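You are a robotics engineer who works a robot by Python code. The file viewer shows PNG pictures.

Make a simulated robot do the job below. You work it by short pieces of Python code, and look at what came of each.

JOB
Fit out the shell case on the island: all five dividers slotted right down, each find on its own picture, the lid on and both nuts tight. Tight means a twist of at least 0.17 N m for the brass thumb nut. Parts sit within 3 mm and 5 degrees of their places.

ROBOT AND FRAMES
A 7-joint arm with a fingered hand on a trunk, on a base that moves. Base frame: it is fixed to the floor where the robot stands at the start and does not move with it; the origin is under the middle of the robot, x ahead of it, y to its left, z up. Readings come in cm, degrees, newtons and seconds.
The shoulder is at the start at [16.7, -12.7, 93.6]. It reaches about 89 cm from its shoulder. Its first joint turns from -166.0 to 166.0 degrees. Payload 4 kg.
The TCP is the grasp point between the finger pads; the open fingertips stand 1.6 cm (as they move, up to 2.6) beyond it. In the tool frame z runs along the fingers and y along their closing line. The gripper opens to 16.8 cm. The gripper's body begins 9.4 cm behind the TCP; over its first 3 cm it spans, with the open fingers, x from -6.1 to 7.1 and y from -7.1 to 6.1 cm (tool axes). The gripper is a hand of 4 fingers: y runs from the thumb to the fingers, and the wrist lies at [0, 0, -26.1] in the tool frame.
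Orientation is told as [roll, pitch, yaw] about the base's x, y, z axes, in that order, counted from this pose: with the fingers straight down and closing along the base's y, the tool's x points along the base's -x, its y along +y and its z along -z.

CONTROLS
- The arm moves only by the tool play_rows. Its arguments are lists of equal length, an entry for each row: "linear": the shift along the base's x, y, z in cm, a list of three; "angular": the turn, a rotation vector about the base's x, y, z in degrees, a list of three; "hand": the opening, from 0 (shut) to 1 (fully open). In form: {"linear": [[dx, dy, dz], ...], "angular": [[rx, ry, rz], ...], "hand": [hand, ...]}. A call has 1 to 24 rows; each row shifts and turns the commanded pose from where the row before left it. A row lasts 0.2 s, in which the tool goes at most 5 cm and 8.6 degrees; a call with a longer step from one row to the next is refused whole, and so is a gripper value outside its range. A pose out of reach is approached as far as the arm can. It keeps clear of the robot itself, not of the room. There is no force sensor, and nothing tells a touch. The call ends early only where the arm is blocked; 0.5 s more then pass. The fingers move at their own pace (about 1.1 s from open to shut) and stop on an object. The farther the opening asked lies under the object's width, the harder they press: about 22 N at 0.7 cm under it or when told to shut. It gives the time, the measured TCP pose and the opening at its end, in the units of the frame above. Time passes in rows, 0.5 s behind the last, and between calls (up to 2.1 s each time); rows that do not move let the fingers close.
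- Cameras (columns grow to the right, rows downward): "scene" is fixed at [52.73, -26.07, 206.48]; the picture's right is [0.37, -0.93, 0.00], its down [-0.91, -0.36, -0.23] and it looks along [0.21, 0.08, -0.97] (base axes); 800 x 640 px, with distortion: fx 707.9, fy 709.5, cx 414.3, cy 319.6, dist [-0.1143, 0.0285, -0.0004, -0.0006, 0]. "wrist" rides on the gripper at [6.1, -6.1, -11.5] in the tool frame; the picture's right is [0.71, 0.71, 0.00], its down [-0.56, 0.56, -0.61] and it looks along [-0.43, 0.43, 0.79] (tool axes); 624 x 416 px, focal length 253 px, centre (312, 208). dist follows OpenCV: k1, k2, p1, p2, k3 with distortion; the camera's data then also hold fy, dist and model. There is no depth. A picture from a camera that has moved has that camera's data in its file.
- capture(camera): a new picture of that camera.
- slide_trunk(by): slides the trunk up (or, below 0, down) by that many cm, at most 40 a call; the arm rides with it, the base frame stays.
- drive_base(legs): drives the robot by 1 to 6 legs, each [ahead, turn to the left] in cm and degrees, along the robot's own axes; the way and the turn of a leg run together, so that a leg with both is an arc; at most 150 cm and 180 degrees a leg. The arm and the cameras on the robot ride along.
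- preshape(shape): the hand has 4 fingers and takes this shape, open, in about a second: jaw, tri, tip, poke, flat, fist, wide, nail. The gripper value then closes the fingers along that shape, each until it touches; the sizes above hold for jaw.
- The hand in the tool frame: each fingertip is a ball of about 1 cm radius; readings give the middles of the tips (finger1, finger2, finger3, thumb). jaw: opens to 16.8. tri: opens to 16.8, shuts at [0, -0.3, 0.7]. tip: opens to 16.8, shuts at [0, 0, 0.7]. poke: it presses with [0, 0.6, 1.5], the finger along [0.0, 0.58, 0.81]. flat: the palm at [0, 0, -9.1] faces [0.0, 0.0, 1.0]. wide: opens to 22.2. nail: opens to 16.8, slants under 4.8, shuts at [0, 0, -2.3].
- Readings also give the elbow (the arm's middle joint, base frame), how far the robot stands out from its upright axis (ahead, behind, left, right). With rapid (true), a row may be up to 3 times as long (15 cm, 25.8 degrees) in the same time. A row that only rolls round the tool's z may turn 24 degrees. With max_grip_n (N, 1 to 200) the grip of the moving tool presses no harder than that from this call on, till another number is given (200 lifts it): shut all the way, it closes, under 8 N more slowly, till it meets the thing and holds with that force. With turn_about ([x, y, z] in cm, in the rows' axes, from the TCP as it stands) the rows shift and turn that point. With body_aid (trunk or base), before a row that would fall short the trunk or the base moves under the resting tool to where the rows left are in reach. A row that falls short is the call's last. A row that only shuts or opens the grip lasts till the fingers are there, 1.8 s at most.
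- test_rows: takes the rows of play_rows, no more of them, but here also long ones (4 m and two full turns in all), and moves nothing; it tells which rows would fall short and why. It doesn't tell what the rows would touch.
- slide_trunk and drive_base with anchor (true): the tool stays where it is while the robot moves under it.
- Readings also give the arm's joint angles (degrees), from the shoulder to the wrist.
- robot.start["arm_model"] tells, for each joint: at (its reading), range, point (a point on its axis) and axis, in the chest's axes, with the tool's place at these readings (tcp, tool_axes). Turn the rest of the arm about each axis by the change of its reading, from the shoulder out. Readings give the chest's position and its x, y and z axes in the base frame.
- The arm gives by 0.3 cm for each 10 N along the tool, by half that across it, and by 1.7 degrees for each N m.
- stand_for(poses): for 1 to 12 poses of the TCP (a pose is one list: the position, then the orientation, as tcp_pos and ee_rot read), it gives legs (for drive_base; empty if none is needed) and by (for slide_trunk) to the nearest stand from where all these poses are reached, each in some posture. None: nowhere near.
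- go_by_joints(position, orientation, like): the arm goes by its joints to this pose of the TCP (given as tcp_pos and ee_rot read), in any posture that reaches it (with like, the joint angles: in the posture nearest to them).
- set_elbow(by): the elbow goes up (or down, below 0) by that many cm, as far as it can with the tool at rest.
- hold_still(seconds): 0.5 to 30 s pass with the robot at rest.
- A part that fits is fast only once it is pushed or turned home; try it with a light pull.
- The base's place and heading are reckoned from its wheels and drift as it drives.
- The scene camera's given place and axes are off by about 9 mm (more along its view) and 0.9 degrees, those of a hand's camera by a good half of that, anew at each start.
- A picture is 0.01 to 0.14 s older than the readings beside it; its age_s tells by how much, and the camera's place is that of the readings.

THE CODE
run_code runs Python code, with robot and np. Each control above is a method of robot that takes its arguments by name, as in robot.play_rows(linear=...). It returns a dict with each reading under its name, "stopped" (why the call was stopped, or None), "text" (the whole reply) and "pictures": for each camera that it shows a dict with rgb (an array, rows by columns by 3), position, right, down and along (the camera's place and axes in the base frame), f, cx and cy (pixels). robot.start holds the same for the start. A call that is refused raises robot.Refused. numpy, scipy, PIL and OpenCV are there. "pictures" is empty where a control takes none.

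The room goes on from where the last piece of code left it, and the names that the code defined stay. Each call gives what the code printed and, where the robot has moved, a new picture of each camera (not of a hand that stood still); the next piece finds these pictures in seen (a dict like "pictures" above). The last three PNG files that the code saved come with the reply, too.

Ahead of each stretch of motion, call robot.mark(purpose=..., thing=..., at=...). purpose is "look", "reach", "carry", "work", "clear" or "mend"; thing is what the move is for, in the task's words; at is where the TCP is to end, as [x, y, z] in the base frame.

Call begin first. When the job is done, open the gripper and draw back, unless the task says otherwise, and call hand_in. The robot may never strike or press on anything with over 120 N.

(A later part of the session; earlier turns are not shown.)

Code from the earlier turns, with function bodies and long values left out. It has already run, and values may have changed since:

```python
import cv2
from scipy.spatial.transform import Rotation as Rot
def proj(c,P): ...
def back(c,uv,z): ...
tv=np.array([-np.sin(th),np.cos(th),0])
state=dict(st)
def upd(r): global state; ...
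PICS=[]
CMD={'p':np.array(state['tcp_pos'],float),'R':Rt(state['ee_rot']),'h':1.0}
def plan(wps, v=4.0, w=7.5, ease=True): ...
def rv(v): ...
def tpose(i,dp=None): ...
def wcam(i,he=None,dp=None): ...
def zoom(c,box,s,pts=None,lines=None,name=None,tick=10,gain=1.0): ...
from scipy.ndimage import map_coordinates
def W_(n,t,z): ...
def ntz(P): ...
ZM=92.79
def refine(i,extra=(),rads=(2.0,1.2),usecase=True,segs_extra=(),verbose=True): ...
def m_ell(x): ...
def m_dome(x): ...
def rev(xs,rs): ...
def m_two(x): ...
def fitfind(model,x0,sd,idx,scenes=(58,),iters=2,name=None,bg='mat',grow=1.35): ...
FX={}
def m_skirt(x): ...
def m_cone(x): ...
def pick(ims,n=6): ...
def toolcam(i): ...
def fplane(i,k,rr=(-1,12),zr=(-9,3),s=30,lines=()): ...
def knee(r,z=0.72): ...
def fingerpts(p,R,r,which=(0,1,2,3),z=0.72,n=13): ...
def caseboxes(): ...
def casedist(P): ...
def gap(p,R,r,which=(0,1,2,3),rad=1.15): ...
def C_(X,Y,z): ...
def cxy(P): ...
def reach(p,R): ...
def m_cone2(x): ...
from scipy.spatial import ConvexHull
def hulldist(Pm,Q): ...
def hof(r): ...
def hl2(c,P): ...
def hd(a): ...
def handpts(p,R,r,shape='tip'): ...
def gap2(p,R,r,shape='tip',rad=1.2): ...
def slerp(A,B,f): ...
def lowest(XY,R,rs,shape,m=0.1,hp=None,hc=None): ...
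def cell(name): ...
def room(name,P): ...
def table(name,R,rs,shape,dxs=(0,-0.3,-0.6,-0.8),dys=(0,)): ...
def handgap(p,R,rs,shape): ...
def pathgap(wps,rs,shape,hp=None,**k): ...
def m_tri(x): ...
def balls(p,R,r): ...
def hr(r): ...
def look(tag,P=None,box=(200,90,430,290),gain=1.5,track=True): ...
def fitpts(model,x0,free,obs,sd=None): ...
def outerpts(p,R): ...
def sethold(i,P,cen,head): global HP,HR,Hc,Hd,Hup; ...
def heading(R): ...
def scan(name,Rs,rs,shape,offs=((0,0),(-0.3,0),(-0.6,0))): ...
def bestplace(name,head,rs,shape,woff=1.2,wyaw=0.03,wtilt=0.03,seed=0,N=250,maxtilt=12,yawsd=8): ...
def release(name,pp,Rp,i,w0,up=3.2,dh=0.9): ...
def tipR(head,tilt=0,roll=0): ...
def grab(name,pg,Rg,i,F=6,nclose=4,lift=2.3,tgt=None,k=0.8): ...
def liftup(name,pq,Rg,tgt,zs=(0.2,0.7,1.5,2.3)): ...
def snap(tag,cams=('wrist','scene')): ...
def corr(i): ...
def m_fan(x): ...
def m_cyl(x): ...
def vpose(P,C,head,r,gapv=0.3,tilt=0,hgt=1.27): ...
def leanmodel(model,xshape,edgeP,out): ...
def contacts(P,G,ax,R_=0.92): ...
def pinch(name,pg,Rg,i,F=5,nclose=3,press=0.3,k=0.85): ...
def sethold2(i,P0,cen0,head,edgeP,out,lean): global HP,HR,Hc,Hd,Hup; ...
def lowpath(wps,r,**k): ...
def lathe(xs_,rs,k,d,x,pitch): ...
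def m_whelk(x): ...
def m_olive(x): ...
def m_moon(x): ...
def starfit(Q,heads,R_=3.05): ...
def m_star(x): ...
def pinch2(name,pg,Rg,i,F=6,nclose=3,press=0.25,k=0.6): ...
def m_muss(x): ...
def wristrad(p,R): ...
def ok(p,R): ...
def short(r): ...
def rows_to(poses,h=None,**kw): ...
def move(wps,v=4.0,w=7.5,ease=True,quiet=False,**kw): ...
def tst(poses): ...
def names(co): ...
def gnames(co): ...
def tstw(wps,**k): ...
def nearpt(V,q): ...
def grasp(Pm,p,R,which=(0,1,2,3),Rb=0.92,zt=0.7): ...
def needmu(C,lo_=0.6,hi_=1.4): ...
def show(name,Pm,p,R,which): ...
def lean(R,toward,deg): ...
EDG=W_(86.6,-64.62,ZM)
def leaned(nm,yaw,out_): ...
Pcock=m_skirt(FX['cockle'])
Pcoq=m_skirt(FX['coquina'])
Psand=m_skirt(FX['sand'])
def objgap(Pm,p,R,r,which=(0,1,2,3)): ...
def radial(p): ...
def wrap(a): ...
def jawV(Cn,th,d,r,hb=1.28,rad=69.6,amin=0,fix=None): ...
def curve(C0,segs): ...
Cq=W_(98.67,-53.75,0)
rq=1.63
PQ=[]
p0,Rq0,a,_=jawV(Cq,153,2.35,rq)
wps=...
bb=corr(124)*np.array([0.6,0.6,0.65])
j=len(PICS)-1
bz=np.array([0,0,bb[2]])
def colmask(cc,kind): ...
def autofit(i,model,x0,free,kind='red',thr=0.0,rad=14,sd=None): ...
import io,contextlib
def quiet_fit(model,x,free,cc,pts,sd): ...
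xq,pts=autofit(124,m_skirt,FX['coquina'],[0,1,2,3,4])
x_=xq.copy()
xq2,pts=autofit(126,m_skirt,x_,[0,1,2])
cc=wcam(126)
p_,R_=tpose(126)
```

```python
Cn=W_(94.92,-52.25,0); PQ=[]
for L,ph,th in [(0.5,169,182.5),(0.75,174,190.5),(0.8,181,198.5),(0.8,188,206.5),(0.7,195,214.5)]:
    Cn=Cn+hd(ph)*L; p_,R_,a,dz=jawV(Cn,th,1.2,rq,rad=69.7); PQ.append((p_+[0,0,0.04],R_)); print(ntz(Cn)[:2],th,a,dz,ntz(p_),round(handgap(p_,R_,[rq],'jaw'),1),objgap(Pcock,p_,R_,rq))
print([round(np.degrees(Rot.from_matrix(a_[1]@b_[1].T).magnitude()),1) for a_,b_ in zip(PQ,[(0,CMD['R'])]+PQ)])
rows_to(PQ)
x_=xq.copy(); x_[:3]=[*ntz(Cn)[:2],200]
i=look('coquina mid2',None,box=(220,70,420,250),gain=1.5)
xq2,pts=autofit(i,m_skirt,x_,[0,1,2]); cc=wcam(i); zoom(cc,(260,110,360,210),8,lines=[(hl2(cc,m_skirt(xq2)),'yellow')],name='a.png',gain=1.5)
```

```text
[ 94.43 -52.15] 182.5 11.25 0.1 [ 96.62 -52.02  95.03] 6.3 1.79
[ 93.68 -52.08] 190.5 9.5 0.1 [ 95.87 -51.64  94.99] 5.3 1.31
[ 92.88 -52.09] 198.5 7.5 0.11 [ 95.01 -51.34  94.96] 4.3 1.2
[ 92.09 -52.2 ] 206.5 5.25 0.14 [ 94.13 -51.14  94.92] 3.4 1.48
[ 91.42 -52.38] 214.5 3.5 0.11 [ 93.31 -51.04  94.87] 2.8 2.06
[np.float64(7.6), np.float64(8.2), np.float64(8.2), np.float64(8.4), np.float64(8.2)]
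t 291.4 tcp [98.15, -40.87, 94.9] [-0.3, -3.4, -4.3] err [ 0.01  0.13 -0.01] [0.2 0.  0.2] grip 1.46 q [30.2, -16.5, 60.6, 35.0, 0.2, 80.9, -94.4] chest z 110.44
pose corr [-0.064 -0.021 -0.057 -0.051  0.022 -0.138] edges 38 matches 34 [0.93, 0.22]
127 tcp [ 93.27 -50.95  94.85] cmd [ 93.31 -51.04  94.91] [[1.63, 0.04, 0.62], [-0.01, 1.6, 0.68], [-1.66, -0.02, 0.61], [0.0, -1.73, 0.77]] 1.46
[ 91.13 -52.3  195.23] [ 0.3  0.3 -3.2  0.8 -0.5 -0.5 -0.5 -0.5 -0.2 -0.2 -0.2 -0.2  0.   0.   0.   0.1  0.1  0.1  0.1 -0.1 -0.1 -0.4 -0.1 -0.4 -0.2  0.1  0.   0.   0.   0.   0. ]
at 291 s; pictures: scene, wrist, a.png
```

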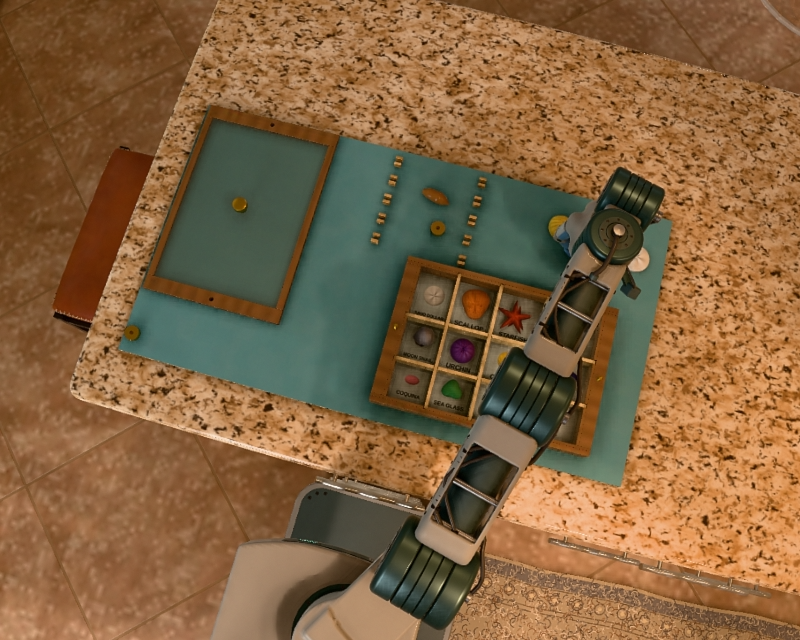

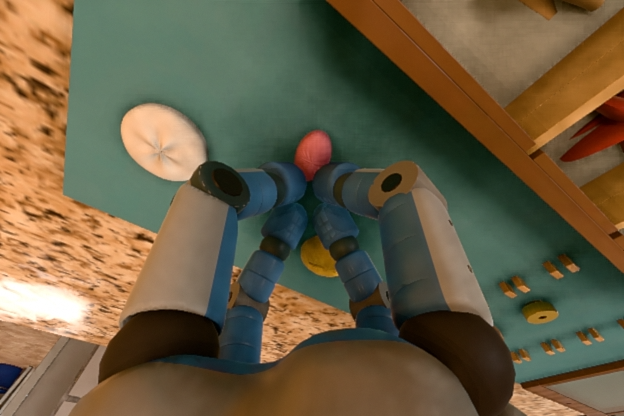

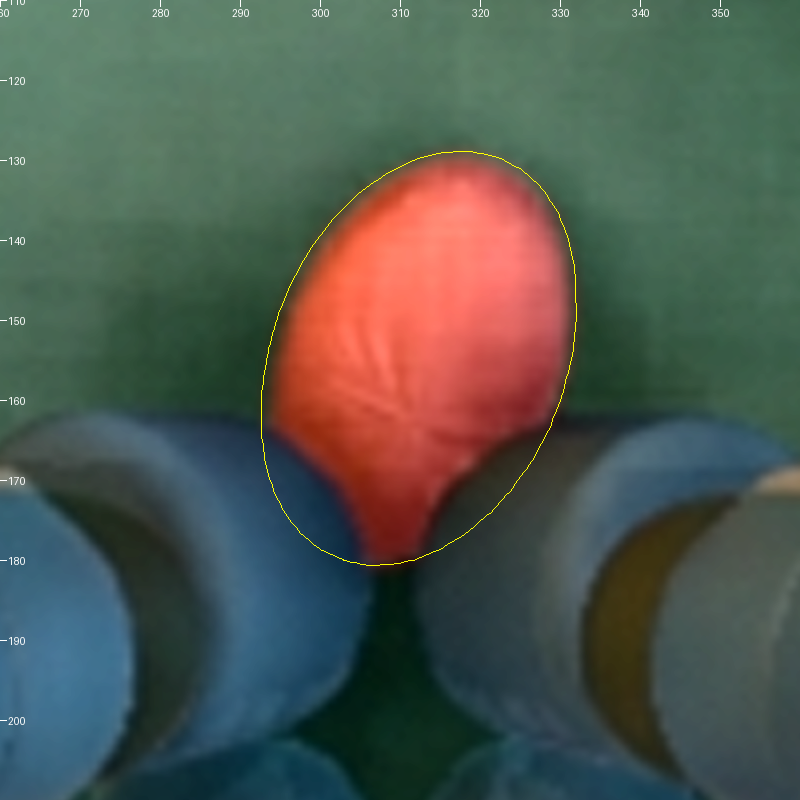

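```python
Mv=CMD['p']+CMD['R']@np.array([rq/2,-rq/2,0.7]); Mv[2]=0; PQ=[]
for L,ph,th in [(0.35,166,216),(0.5,175,219),(0.5,186,222),(0.45,196,225)]:
    Mv=Mv+hd(ph)*L; p_,R_,a,dz=jawV(Mv,th,0,rq,rad=69.7); PQ.append((p_+[0,0,0.04],R_)); print(ntz(Mv)[:2],th,a,dz,ntz(p_),round(handgap(p_,R_,[rq],'jaw'),1))
rows_to(PQ)
x_=xq.copy(); x_[:3]=[89.7,-52.9,220]
i=look('coquina staged',None,box=(220,70,420,250),gain=1.5)
xq2,pts=autofit(i,m_skirt,x_,[0,1,2]); cc=wcam(i); zoom(cc,(100,60,360,230),4,lines=[(hl2(cc,m_skirt(xq2)),'yellow'),(hl2(cc,Psand),'yellow')],name='a.png',gain=1.3)
```

```text
[ 92.06 -51.62] 216 2.5 0.08 [ 92.97 -50.93  94.84] 2.5
[ 91.57 -51.57] 219 1.5 0.05 [ 92.44 -50.84  94.81] 2.2
[ 91.07 -51.63] 222 0.5 0.02 [ 91.92 -50.85  94.78] 1.8
[ 90.64 -51.75] 225 0.0 0.0 [ 91.45 -50.94  94.77] 1.4
t 292.6 tcp [96.2, -40.97, 94.82] [0.1, 0.0, 6.0] err [-0.07  0.13  0.01] [ 0.1  0.  -0. ] grip 1.46 q [31.6, -17.7, 60.4, 35.7, -0.4, 84.0, -104.1] chest z 110.44
pose corr [ 0.043 -0.003 -0.127  0.101 -0.073 -0.128] edges 117 matches 31 [0.55, 0.39]
128 tcp [ 91.44 -50.86  94.61] cmd [ 91.45 -50.94  94.81] [[1.63, 0.04, 0.62], [-0.01, 1.6, 0.68], [-1.66, -0.02, 0.61], [0.0, -1.73, 0.77]] 1.46
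[ 89.36 -52.56 212.  ] [-0.5 -0.3  1.3 -0.4  0.1  0.1  0.1  0.1  0.1  0.  -0.2 -0.2 -0.2 -0.  -0.2  0.   0.   0.1  0.1  0.1  0.2  0.2  0.2 -0.1 -0.1 -0.1 -0.2 -0.2  0.   0.   0. ]
at 293 s; pictures: scene, wrist, a.png
```

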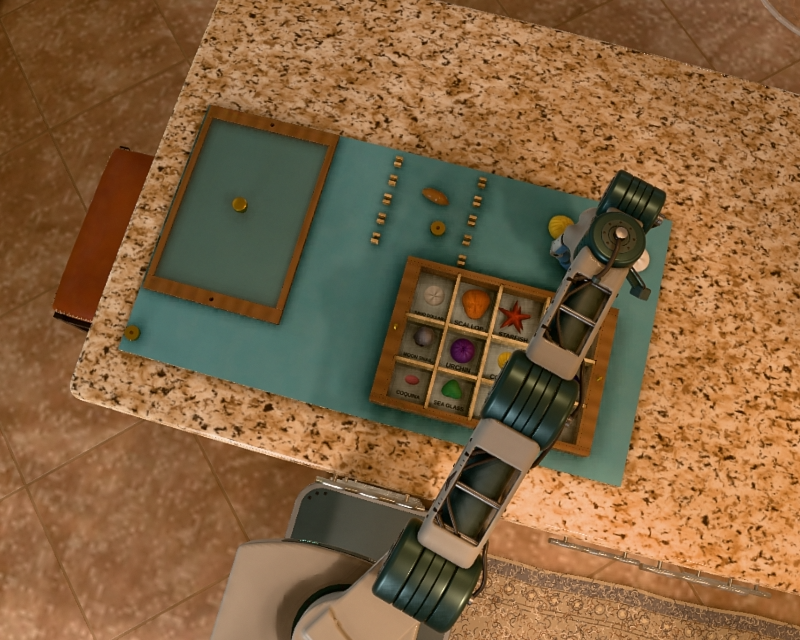

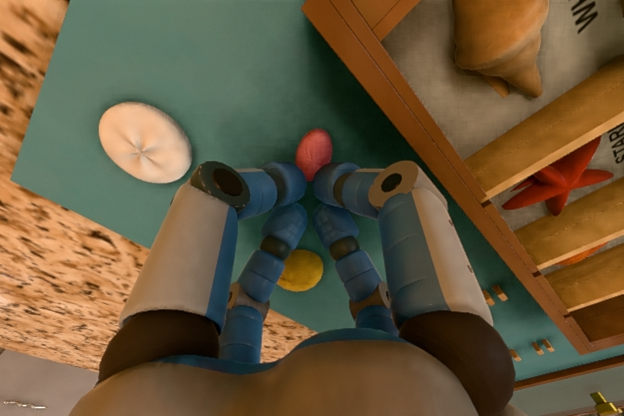

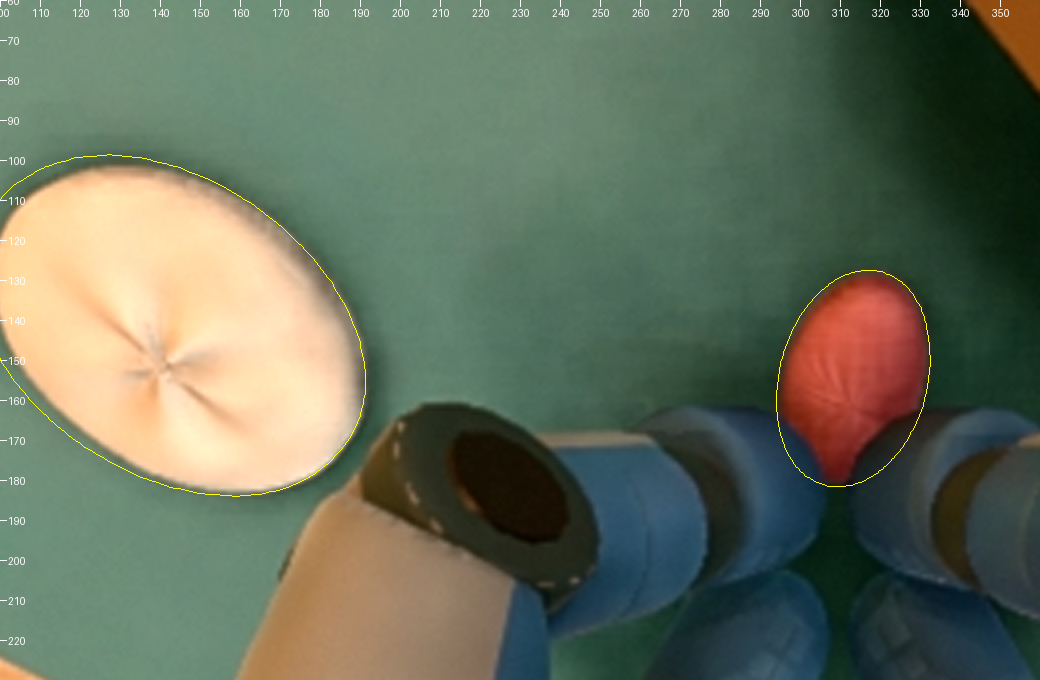

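```python
xcoq=xq2.copy(); Pcoq=m_skirt(xcoq)
xs,pts=autofit(124,m_skirt,FX['sand'],[0,1,3,4],kind='white',thr=0.0); print(xs.round(2)); Psand=m_skirt(xs)
def jawV(Cn,th,d,r,hb=1.28,rad=69.6,amin=0,dzm=0.10):
    M=Cn-hd(th)*d; s_=r/np.sqrt(2); ph0=radial(M)
    for a in np.arange(amin,35,0.25):
        rel=wrap(th-ph0); lim=np.degrees(np.arcsin(min(1,dzm/(2*s_*np.sin(np.radians(max(a,0.1)))))))
        ph=ph0+np.sign(rel)*max(0,abs(rel)-lim)
        if a<8: ph=ph0+wrap(ph-ph0)*max(0,(a-4)/4)
        R_=lean(tipR(th-45),ph,a); B=np.array([[r,0,0.7],[0,-r,0.7]])@R_.T
        p_=M-B.mean(0); p_[2]=ZM+hb-B[:,2].min()
        if wristrad(p_,R_)[0]<=rad: break
    return p_,R_,a,round(abs(B[0,2]-B[1,2]),2)
Cs=W_(xs[0],xs[1],0); rs_=2.25
segs=[(0.0,183),(0.7,185),(1.1,190),(1.2,196),(1.2,202),(1.2,208.5),(1.2,215),(1.2,222),(1.1,229),(1.0,236),(0.8,242),(0.45,246)]
PS=[]
for Cn,th in curve((Cs,183),segs):
    p_,R_,a,dz=jawV(Cn,th-3,2.45,rs_,hb=1.22,dzm=0.22,rad=69.8); PS.append((p_,R_)); print(ntz(Cn)[:2],th,'lean',a,'dz',dz,'tcp',ntz(p_),round(handgap(p_,R_,[rs_],'jaw'),1),objgap(Pcoq,p_,R_,rs_))
print([round(np.degrees(Rot.from_matrix(PS[k+1][1]@PS[k][1].T).magnitude()),1) for k in range(len(PS)-1)])
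p0,Rs0,a,_=jawV(Cs,180,3.15,rs_,hb=1.22,dzm=0.22,rad=69.3); print(a,ntz(p0),objgap(Psand,p0,Rs0,rs_),objgap(Psand,*PS[0],rs_))
print(tst([(W_(93,-51,97),slerp(CMD['R'],Rs0,0.3)),(p0+[0,0,2.0]-hd(0)*0.5,Rs0),(p0,Rs0)]+PS))
```

```text
[ 95.56 -59.67   4.38] [ 0.   0.1  0.3  0.1  0.1  0.1 -0.1 -0.2 -0.2 -0.2  0.   0.   0.   0.  -0.2 -0.2 -0.5 -0.2 -0.2 -0.2  0.2  0.4  0.4  0.2  0.3  0.3 -0.2 -0.2 -0.2 -0.2  0.
 -0.2 -0.2  0.2 -0.  -0.   0.2  0.2 -0.3 -0.  -0.  -0.  -0.  -0.  -0.  -0.   0.  -0.   0. ]
[ 95.56 -59.67   4.38   2.37   2.36   0.89   0.21]
[ 95.56 -59.67] 183 lean 23.0 dz 0.22 tcp [ 99.21 -59.6   95.38] 7.9 6.03
[ 94.86 -59.72] 185 lean 21.75 dz 0.22 tcp [ 98.54 -59.52  95.35] 7.2 5.53
[ 93.77 -59.86] 190 lean 19.5 dz 0.22 tcp [ 97.46 -59.34  95.3 ] 5.9 5.0
[ 92.6  -60.13] 196 lean 17.25 dz 0.22 tcp [ 96.27 -59.22  95.25] 4.5 4.43
[ 91.47 -60.52] 202 lean 15.25 dz 0.22 tcp [ 95.05 -59.22  95.2 ] 3.3 4.19
[ 90.38 -61.03] 208.5 lean 13.0 dz 0.22 tcp [ 93.84 -59.32  95.14] 2.1 4.25
[ 89.36 -61.66] 215 lean 10.5 dz 0.22 tcp [ 92.64 -59.55  95.08] 1.3 4.26
[ 88.43 -62.41] 222 lean 7.25 dz 0.25 tcp [ 91.47 -59.87  94.99] 1.2 3.56
[ 87.65 -63.19] 229 lean 4.75 dz 0.25 tcp [ 90.41 -60.26  94.88] 1.6 3.24
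[ 87.05 -63.99] 236 lean 3.5 dz 0.19 tcp [ 89.44 -60.74  94.82] 2.4 3.45
[ 86.63 -64.67] 242 lean 2.5 dz 0.14 tcp [ 88.69 -61.2   94.78] 1.5 3.97
[ 86.44 -65.08] 246 lean 1.75 dz 0.1 tcp [ 88.25 -61.47  94.76] 0.8 4.38
[np.float64(2.3), np.float64(5.4), np.float64(6.4), np.float64(6.3), np.float64(6.8), np.float64(6.9), np.float64(8.0), np.float64(7.9), np.float64(7.1), np.float64(6.1), np.float64(4.1)]
26.0 [ 99.84 -59.59  95.44] 0.54 0.05
every row is in reach
at 293 s; pictures: scene, wrist
```

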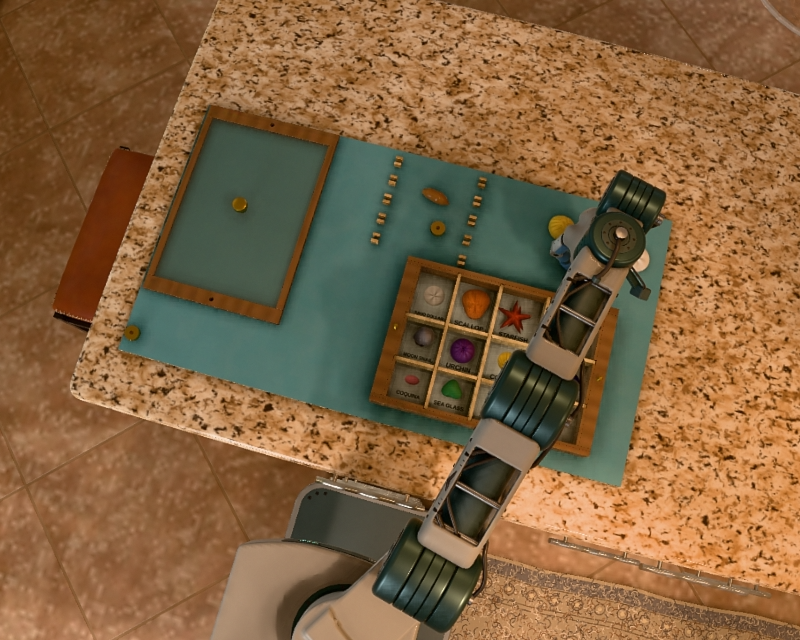

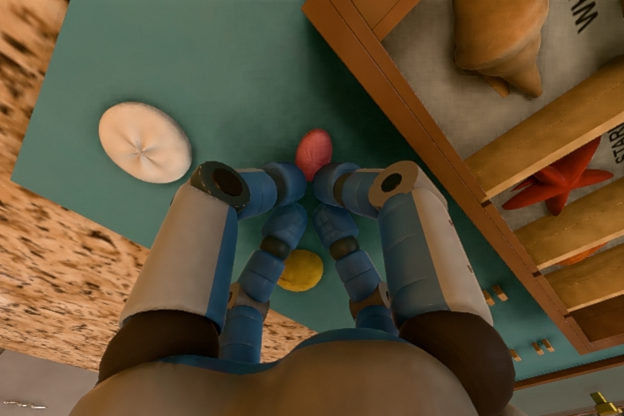

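```python
pc=CMD['p'].copy(); Rc_=CMD['R'].copy()
robot.mark(purpose='reach',thing='sand dollar',at=p0.round(1).tolist())
wps=[(pc+hd(35)*0.9+[0,0,0.7],slerp(Rc_,Rs0,0.04),None,1.2),(W_(94.5,-53.5,97.6),slerp(Rc_,Rs0,0.45),hr(rs_)),(p0+[0,0,1.9]-hd(0)*0.4,Rs0,hr(rs_))]
print(pathgap(wps,[2.2],'jaw',w=8),tstw(wps,w=8))
move(wps,w=8)
i=look('sand pre',Psand,box=(220,60,420,240),gain=1.1)
```

```text
[1.5, 2.3, 3.1, 3.9, 4.6, 5.4, 6.5, 7.7, 8.4] (9, 'every row is in reach')
t 295.1 tcp [105.05, -48.92, 97.28] [16.2, -20.6, -41.9] err [-0.08 -0.05 -0.06] [ 0.3 -0.   0.1] grip 2.64 q [31.1, -7.0, 55.8, 44.4, -12.0, 54.1, -58.4] chest z 110.44
pose corr [-0.078  0.013 -0.067 -0.03   0.009 -0.044] edges 0 matches 56 [0.12]
129 tcp [ 99.25 -59.64  97.18] cmd [ 99.44 -59.59  97.34] [[2.15, -0.04, 0.66], [-0.05, 2.29, 0.62], [-2.12, 0.01, 0.66], [0.01, -2.34, 0.64]] 2.64
at 295 s; pictures: scene, wrist, a.png
```

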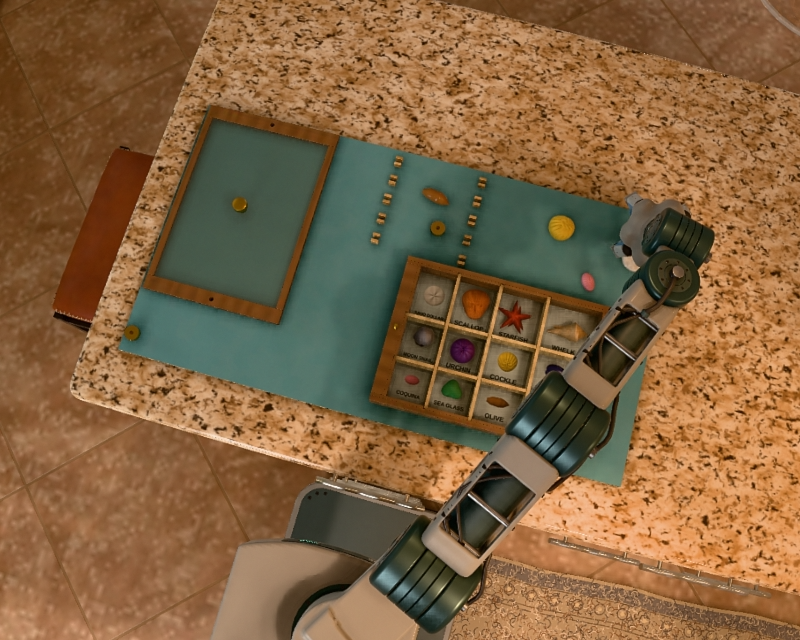

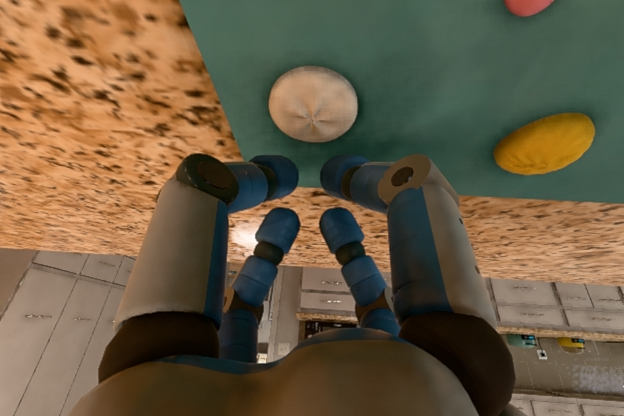

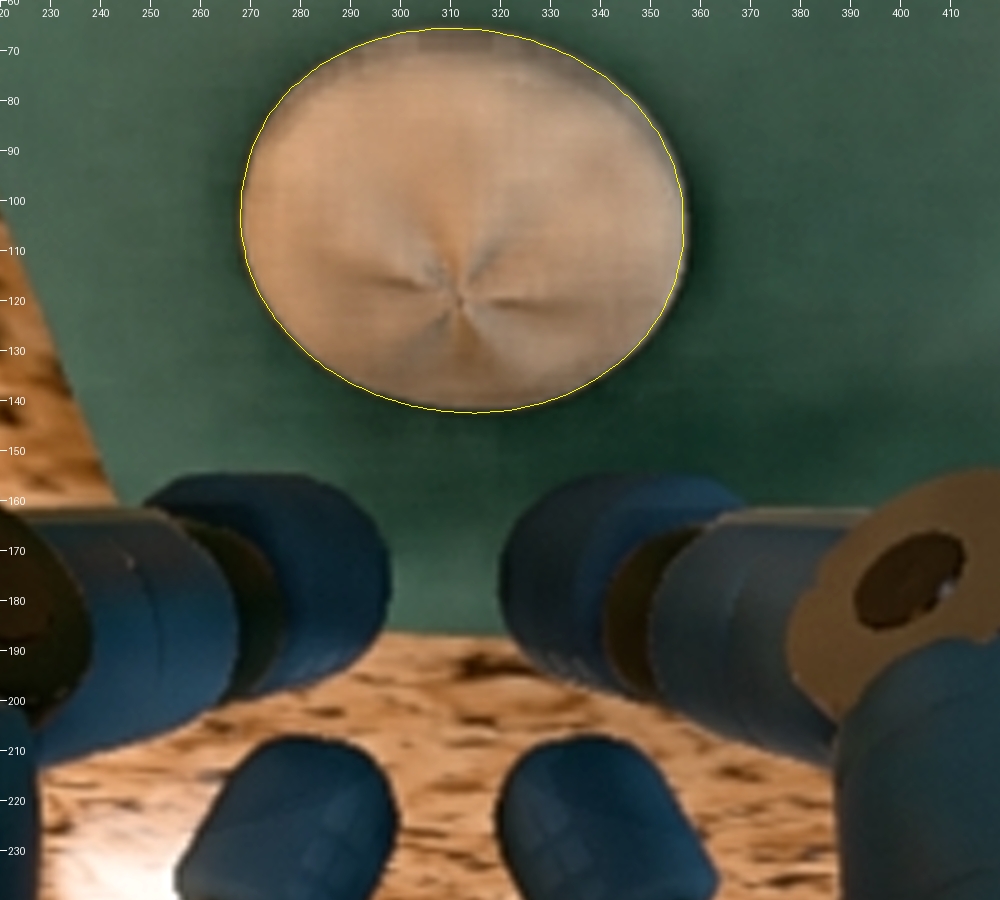

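```python
bb=corr(129)*np.array([0.6,0.6,0.55])
rows_to([(p0+bb+[0,0,1.0],Rs0),(p0+bb+[0,0,0.3],Rs0),(p0+bb,Rs0)]); print(state['fingertips'])
robot.mark(purpose='work',thing='sand dollar',at=PS[-1][0].round(1).tolist())
rows_to([(p_+[0,0,0.07],R_) for p_,R_ in PS[:10]])
x_=xs.copy(); x_[:2]=[87.05,-63.99]
i=look('sand mid',m_skirt(x_),box=(220,70,420,250),gain=1.1)
```

```text
t 295.9 tcp [105.61, -48.76, 95.41] [16.0, -20.7, -41.9] err [-0.03  0.03 -0.11] [0.1 0.  0.1] grip 2.64 q [30.5, -6.6, 58.6, 42.9, -11.5, 52.9, -58.9] chest z 110.44
[[2.15, -0.04, 0.66], [-0.05, 2.29, 0.62], [-2.12, 0.01, 0.66], [0.01, -2.34, 0.64]]
t 298.3 tcp [95.3, -50.99, 94.92] [-1.4, -2.9, 13.9] err [0.   0.07 0.03] [ 0.6  0.1 -0.1] grip 2.62 q [27.8, -2.0, 59.5, 37.6, -2.0, 79.7, -122.3] chest z 110.58
pose corr [-0.005 -0.013  0.038  0.139  0.232 -0.116] edges 47 matches 60 [0.33, 0.26]
130 tcp [ 89.41 -60.66  94.99] cmd [ 89.44 -60.74  94.89] [[2.27, 0.09, 0.65], [-0.05, 2.29, 0.62], [-2.12, 0.01, 0.66], [0.01, -2.34, 0.64]] 2.62
at 298 s; pictures: scene, wrist, a.png
```

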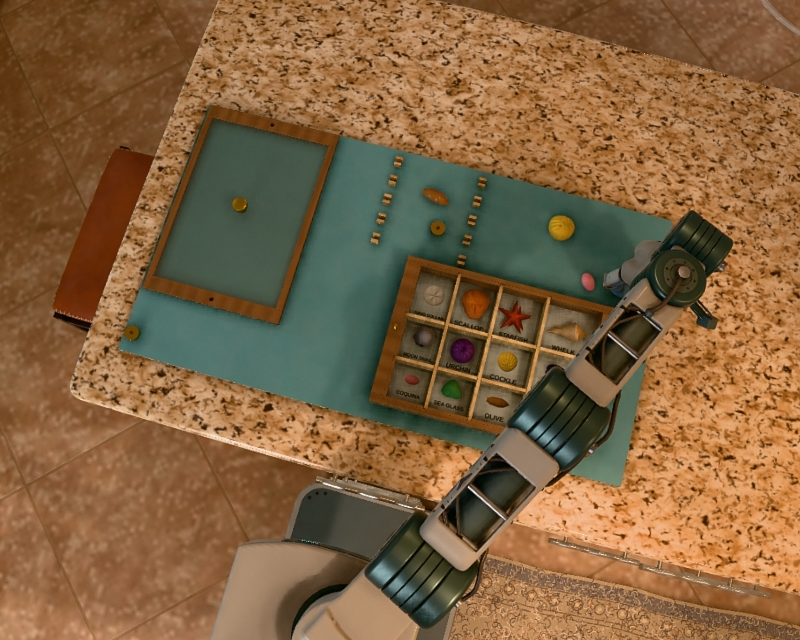

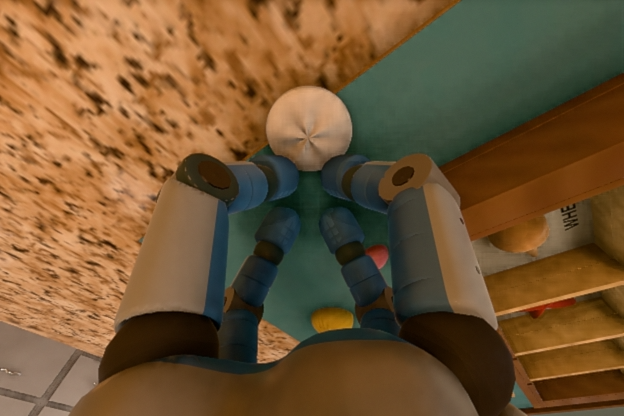

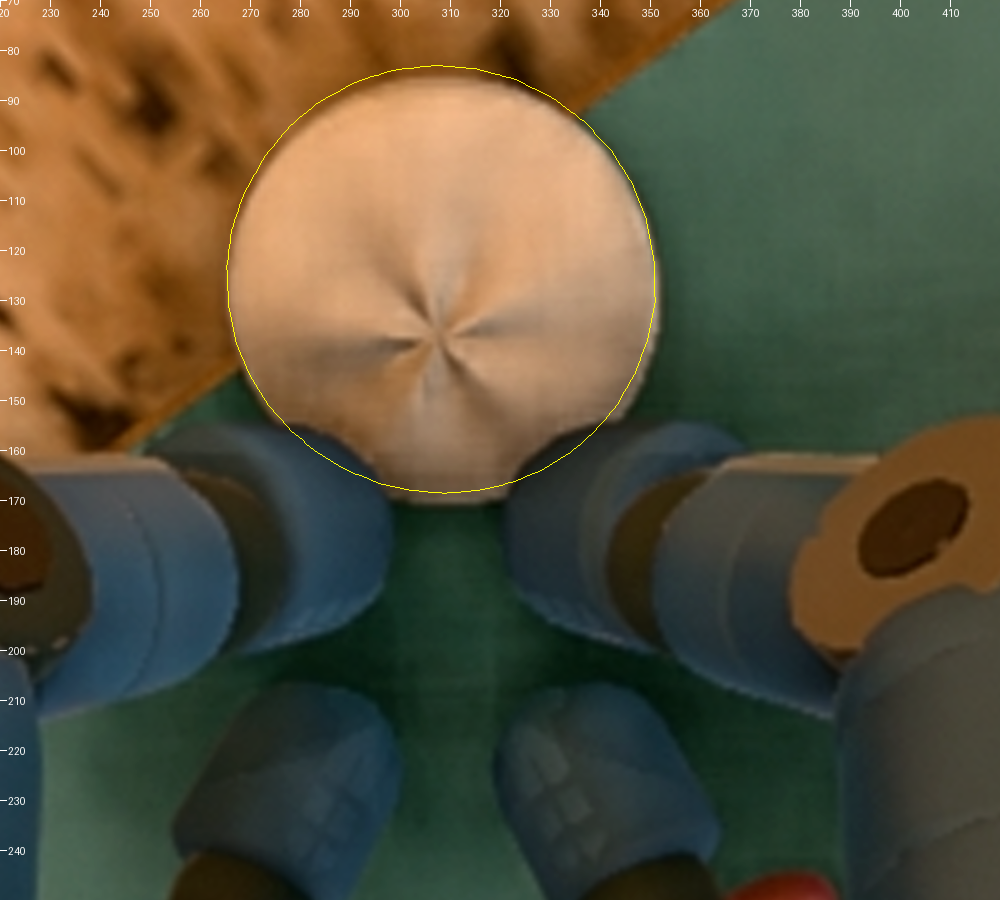

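```python
PS2=[]
for Cn,th in [(W_(86.85,-64.45,0),238),(W_(86.65,-65.05,0),242),(W_(86.55,-65.42,0),244)]:
    p_,R_,a,dz=jawV(Cn,th,2.33,rs_,hb=1.22,dzm=0.22,rad=69.8); PS2.append((p_+[0,0,0.02]-tv*0.05,R_)); print(ntz(p_),a,round(handgap(p_,R_,[rs_],'jaw'),1))
pe,Re=PS2[-1]
rows_to(PS2)
robot.mark(purpose='reach',thing='sand dollar',at=W_(86.55,-65.75,93.75).round(1).tolist())
Rup=lean(tipR(140),150,4)
wps=[(pe+hd(55)*0.7+[0,0,0.6],Re,None,1.0),(pe+hd(55)*0.6+[0,0,2.5],lean(tipR(190),150,3.5),None),(W_(86.8,-62.5,100),Rup,0.8)]
print(pathgap(wps,[2.3],'jaw',w=8.3),tstw(wps,w=8.3))
```

```text
[ 88.9  -61.11  94.79] 2.75 1.7
[ 88.47 -61.57  94.77] 2.25 1.0
[ 88.24 -61.88  94.77] 2.25 0.7
t 299.2 tcp [94.31, -52.22, 94.77] [-1.6, -1.2, 25.1] err [ 0.07  0.15 -0.02] [-0.1  0.3  0.1] grip 2.63 q [29.4, -3.1, 60.0, 36.9, 1.6, 81.2, -137.6] chest z 110.58
[0.9, 1.6, 2.2, 2.4, 2.7, 2.7, 2.7, 2.8, 2.9, 3.0] (10, 'every row is in reach')
at 299 s; pictures: scene, wrist
```

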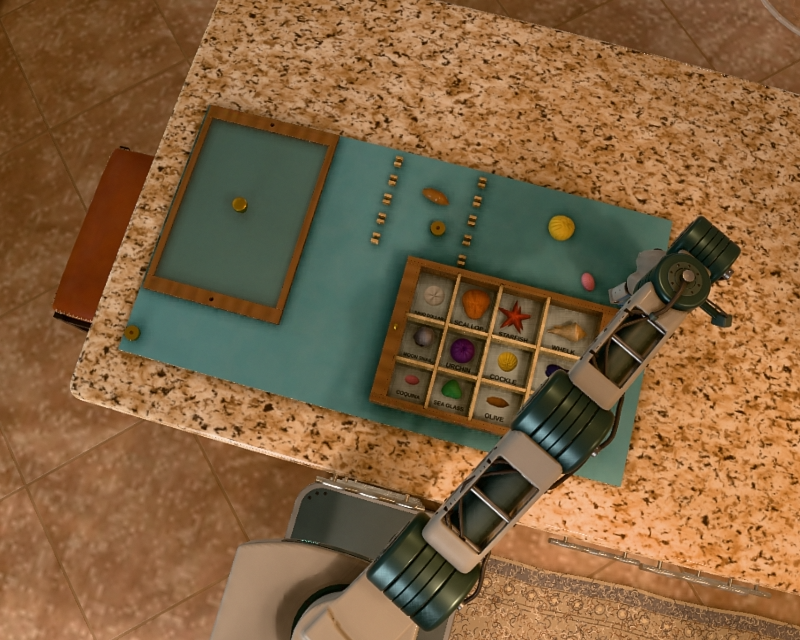

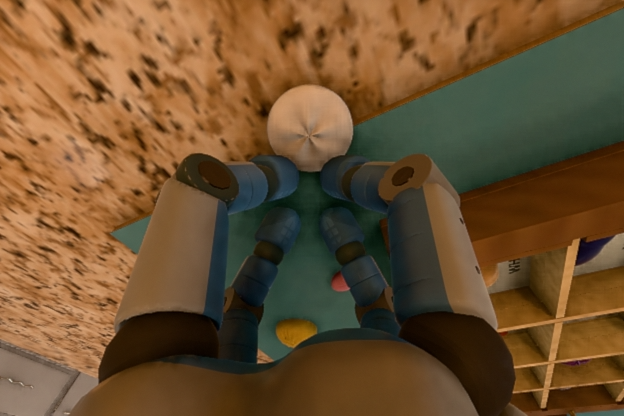

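```python
def pathgap2(wps,shape,hp=None,**k):
    lin,ang,hand,*_=plan(wps,**k); p_,R_=CMD['p'].copy(),CMD['R'].copy(); out=[]; h0=CMD['h']
    for l,a,h_ in zip(lin,ang,hand):
        for f in (0.5,0.5):
            p_=p_+np.array(l)*f; R_=rv(np.array(a)*f)@R_; g=handgap(p_,R_,[0.93+8.4*h_,0.93+8.4*h0],shape)
            if hp is not None: g=min(g,casedist(p_+hp@R_.T).min())
            out.append(round(float(g),1))
        h0=h_
    return [min(out[k_],out[k_+1]) for k_ in range(0,len(out),2)]
Rup=lean(tipR(125),150,4)
wps=[(pe+hd(55)*0.7+[0,0,0.6],Re,None,1.0),(pe+hd(55)*0.6+[0,0,2.5],lean(tipR(185),150,3.5),None),(W_(87.0,-63,99.3),lean(tipR(150),150,4),0.35),(W_(86.8,-63.2,100.3),Rup,0.8)]
g=pathgap2(wps,'jaw',w=8.3); print(g,tstw(wps,w=8.3),handgap(wps[-1][0],Rup,[9.4,6],'tip')); assert min(g)>0.6
move(wps,w=8.3)
upd(robot.preshape(shape='tip')); CMD['h']=1.0
i=look('sand leaning',None,box=(200,40,440,240),gain=1.1)
```

```text
[0.8, 1.3, 1.9, 2.3, 2.6, 2.7, 2.6, 2.1, 1.3, 1.0, 1.2] (11, 'every row is in reach') 1.1636741507059072
t 301.9 tcp [92.92, -53.78, 100.25] [1.8, -3.3, -49.0] err [-0.01  0.   -0.05] [0.3 0.1 0.1] grip 13.44 q [26.2, 3.8, 52.8, 39.1, -2.0, 84.2, -63.7] chest z 110.58
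pose corr [-0.088 -0.018  0.001 -0.072  0.054  0.003] edges 65 matches 147 [0.32, 0.12]
131 tcp [ 86.75 -63.22 100.19] cmd [ 86.8 -63.2 100.3] [[12.0, 0.03, -0.93], [-0.02, 9.39, 0.73], [-11.87, 0.0, -0.76], [-0.04, -9.28, 0.72]] 16.72
at 303 s; pictures: scene, wrist, a.png
```

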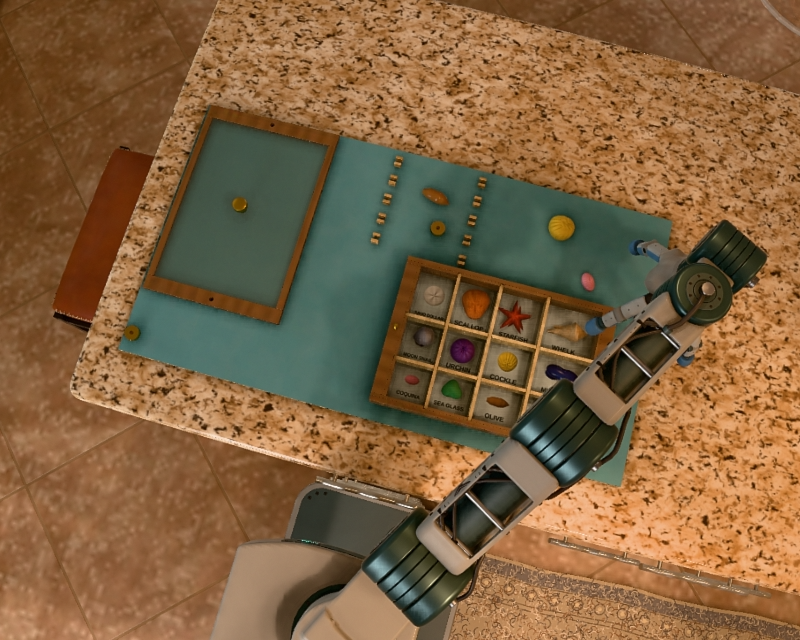

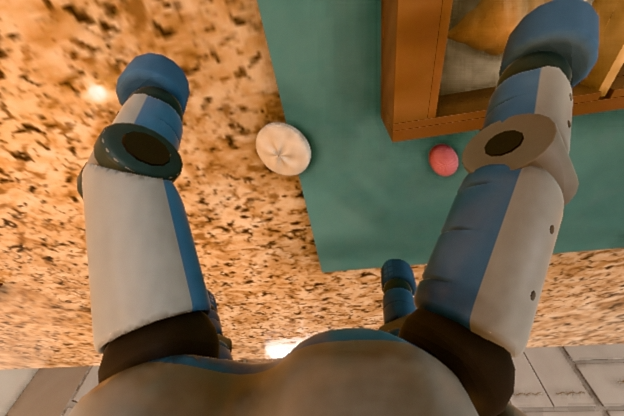

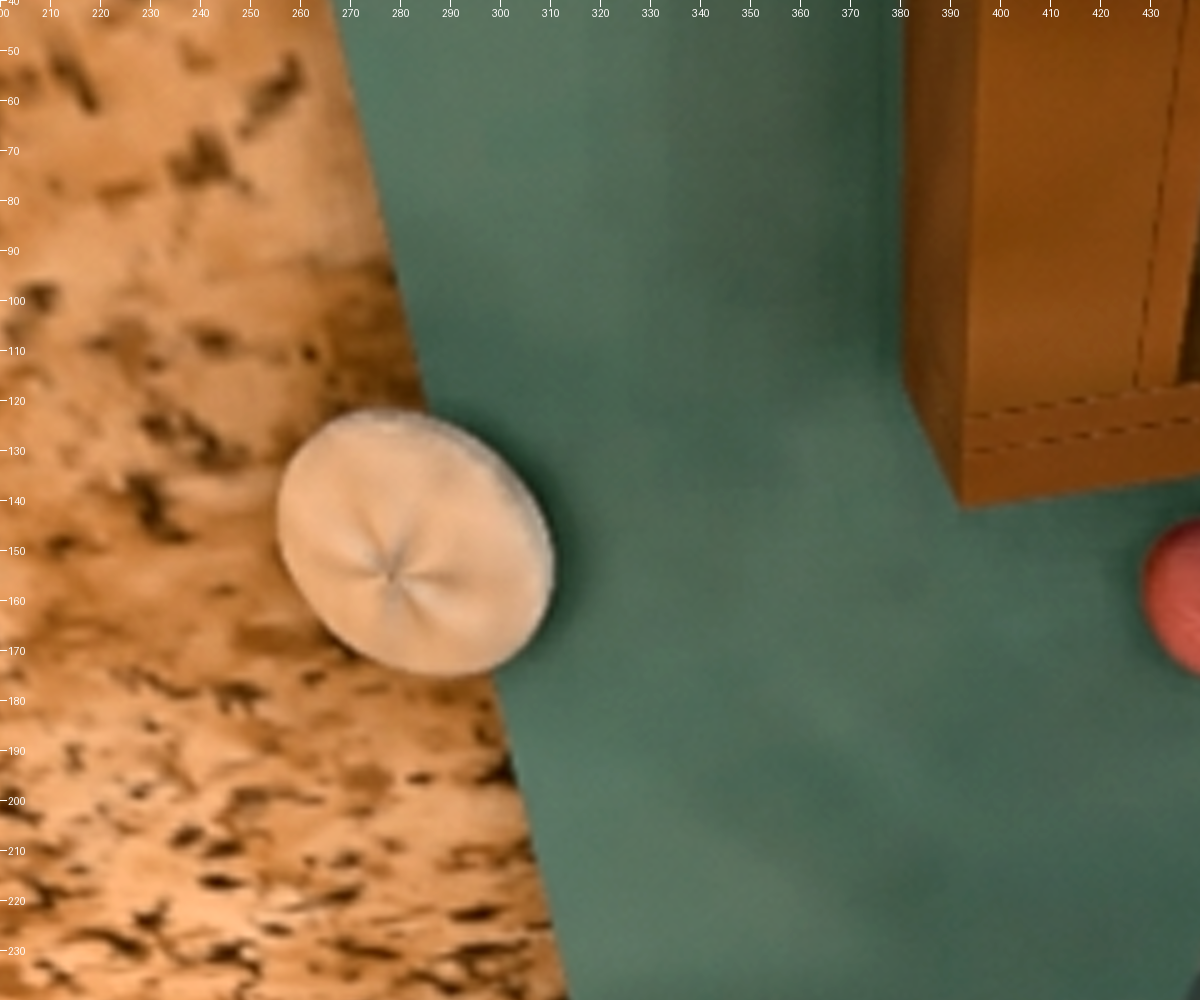

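```python
def leanauto(xshape):
    m=leanmodel(m_skirt,xshape,EDG,-tv)
    def ang(x):
        lo,hi=0,50
        for _ in range(18):
            a=(lo+hi)/2
            if m(np.r_[x[:3],a])[:,2].min()>91.83: lo=a
            else: hi=a
        return a
    return (lambda x:m(np.r_[x[:3],ang(x)])),ang
cc=wcam(131); print([ntz(back(cc,uv,ZM)) for uv in [(266.5,42),(284,115),(300,180),(313,238)]])
mS,angS=leanauto(xs)
pts=[(276,121.5),(265,125.5),(257,135),(255.5,143),(259,156),(268,168),(280,174),(290,175.3),(302,172),(309,163),(311,153),(307,140),(297,128),(286,122.5)]
xl=fitpts(mS,np.array([86.55,-65.4,0]),[0,1],[(cc,pts)]); Pm=mS(xl); print(angS(xl))
zoom(cc,(230,95,340,205),8,lines=[(hl2(cc,Pm),'yellow')],name='a.png')
xq3,_=autofit(131,m_skirt,xcoq,[0,1,2]); xcoq=xq3; Pcoq=m_skirt(xcoq)
for head,tilt,roll in [(88,1,-4),(88,2,-5),(88,2,-4),(87,1.5,-4)]:
    Rg=tipR(head,tilt,roll); G=W_(xl[0],-65.72,93.17); pg=G-Rg[:,2]*0.7
    show('sand',Pm,pg,Rg,(1,3)); print('  ',round(handgap(pg,Rg,[4.1,3.2],'tip'),2),[ntz(pg+Rg@np.array([s*10.3,0,0.3])) for s in (1,-1)],tst([(pg+[0,0,4.5],lean(tipR(90),150,7)),(pg+[0,0,2],tipR(head,0,roll-1)),(pg,Rg)]))
```

```text
[array([ 79.05, -64.7 ,  92.79]), array([ 83.68, -64.71,  92.79]), array([ 89.62, -64.69,  92.79]), array([ 97.43, -64.79,  92.79])]
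[ 86.56 -65.5    0.  ] [ 0.2 -0.1  0.4  0.4  0.3  0.9  0.3  0.2  0.6  0.2  0.3  0.2  0.8  0.6  0.  -0. ]
17.23499298095703
[ 89.4  -52.6  209.26] [ 0.4  0.4  0.5  0.3  0.2  0.5  0.5  0.5  0.4  0.3  0.3  0.3  0.2  0.4  0.3  0.1  0.1  0.   0.1 -0.   0.2  0.1  0.   0.3  0.3  0.5  0.5  0.5  0.5  0.3  0.3
  0.3  0.3  0.   0.   0.   0.1  0.3  0.2  0.4  0.4  0.   0.   0. ]
sand mu 0.68 r [3.07, 3.27] elev [32, 12] balls [[89.62, -65.83, 93.38], [83.29, -65.61, 92.94]] rad 69.8
   0.35 [array([ 86.88, -55.43,  93.75]), array([ 86.18, -76.02,  93.39])] every row is in reach
sand mu 0.66 r [3.04, 3.29] elev [32, 9] balls [[89.58, -65.83, 93.43], [83.28, -65.61, 92.88]] rad 69.6
   0.29 [array([ 86.85, -55.44,  93.93]), array([ 86.19, -76.02,  93.21])] every row is in reach
sand mu 0.68 r [3.07, 3.27] elev [32, 12] balls [[89.62, -65.83, 93.38], [83.29, -65.61, 92.94]] rad 70.0
   0.35 [array([ 86.86, -55.44,  93.93]), array([ 86.19, -76.02,  93.21])] every row is in reach
sand mu 0.66 r [3.06, 3.28] elev [32, 13] balls [[89.6, -65.88, 93.38], [83.29, -65.55, 92.94]] rad 69.9
   0.49 [array([ 87.05, -55.45,  93.84]), array([ 86.01, -76.01,  93.3 ])] every row is in reach
at 303 s; pictures: scene, wrist, a.png
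```

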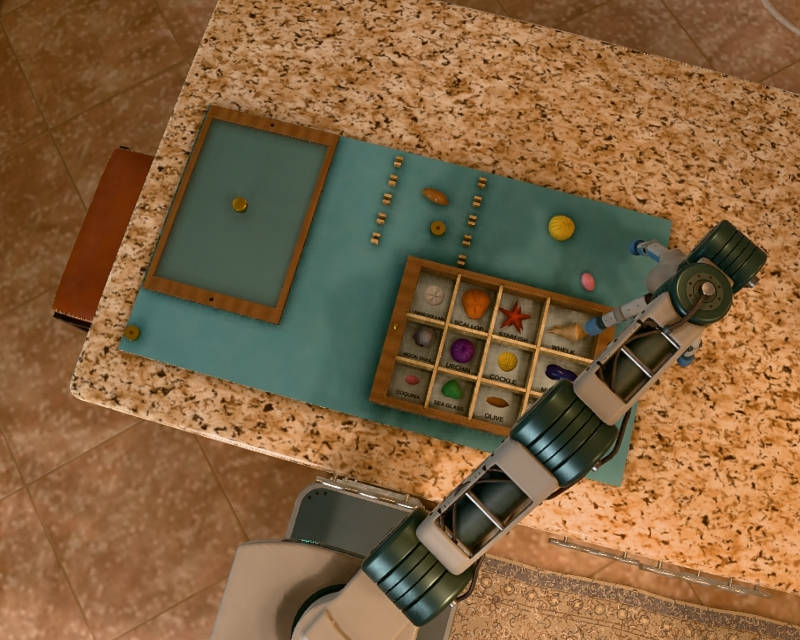

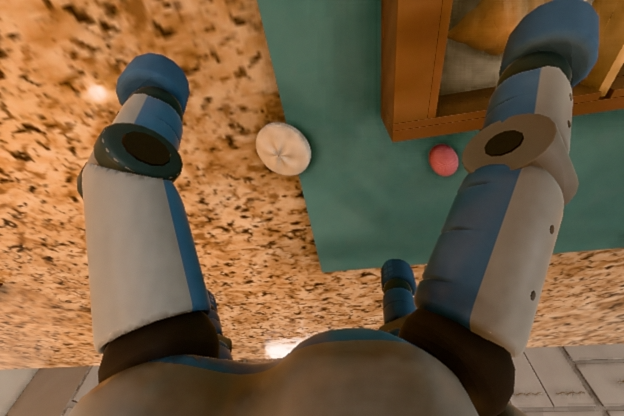

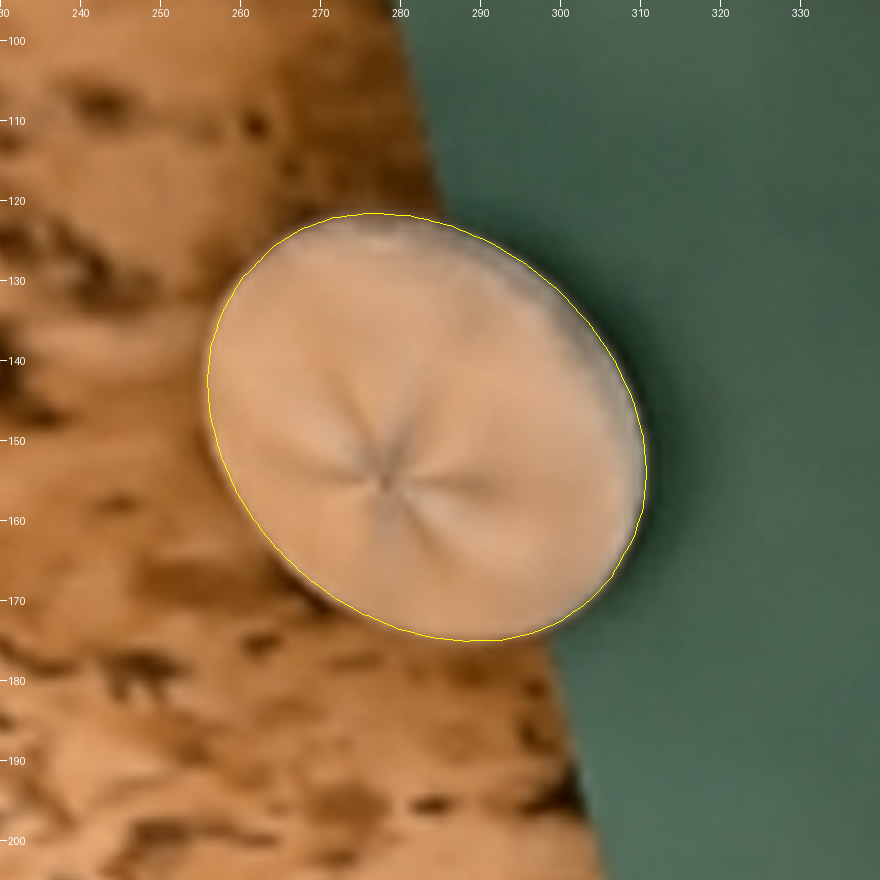

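```python
for head,tilt,roll,zz,tt in [(88,-1,-1.5,93.02,-65.75),(88,-1,-1.0,93.0,-65.75),(88,-0.7,-1.2,93.0,-65.8),(88,-1.5,-0.7,93.0,-65.8),(88,-1,-1.0,92.92,-65.8)]:
    Rg=tipR(head,tilt,roll); G=W_(xl[0],tt,zz); pg=G-Rg[:,2]*0.7
    show('sand',Pm,pg,Rg,(1,3)); print('  ',round(handgap(pg,Rg,[4.1,3.2],'tip'),2),[ntz(pg+Rg@np.array([s*12.35,0,-1.2])) for s in (1,-1)],tst([(pg+[0,0,4.5],lean(tipR(90),150,6)),(pg+[0,0,2],lean(tipR(head),150,3.5)),(pg,Rg)]))
```

```text
sand mu 0.33 r [3.19, 3.27] elev [17, 11] balls [[89.75, -65.86, 93.1], [83.29, -65.64, 92.93]] rad 70.3
   0.5 [array([ 86.95, -53.37,  94.7 ]), array([ 86.07, -78.06,  95.13])] every row is in reach
sand mu 0.28 r [3.21, 3.26] elev [14, 11] balls [[89.76, -65.86, 93.06], [83.3, -65.64, 92.94]] rad 70.6
   0.53 [array([ 86.96, -53.38,  94.68]), array([ 86.09, -78.06,  95.11])] every row is in reach
sand mu 0.31 r [3.19, 3.26] elev [15, 10] balls [[89.75, -65.91, 93.07], [83.3, -65.69, 92.93]] rad 70.6
   0.52 [array([ 86.95, -53.43,  94.75]), array([ 86.08, -78.12,  95.05])] every row is in reach
sand mu 0.29 r [3.2, 3.25] elev [14, 10] balls [[89.76, -65.91, 93.04], [83.31, -65.69, 92.96]] rad 70.6
   0.56 [array([ 86.97, -53.41,  94.58]), array([ 86.1 , -78.09,  95.22])] every row is in reach
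sand mu 0.27 r [3.21, 3.27] elev [10, 9] balls [[89.77, -65.91, 92.98], [83.29, -65.69, 92.86]] rad 70.6
   0.54 [array([ 86.96, -53.43,  94.6 ]), array([ 86.09, -78.11,  95.03])] every row is in reach
at 303 s; pictures: scene, wrist
```

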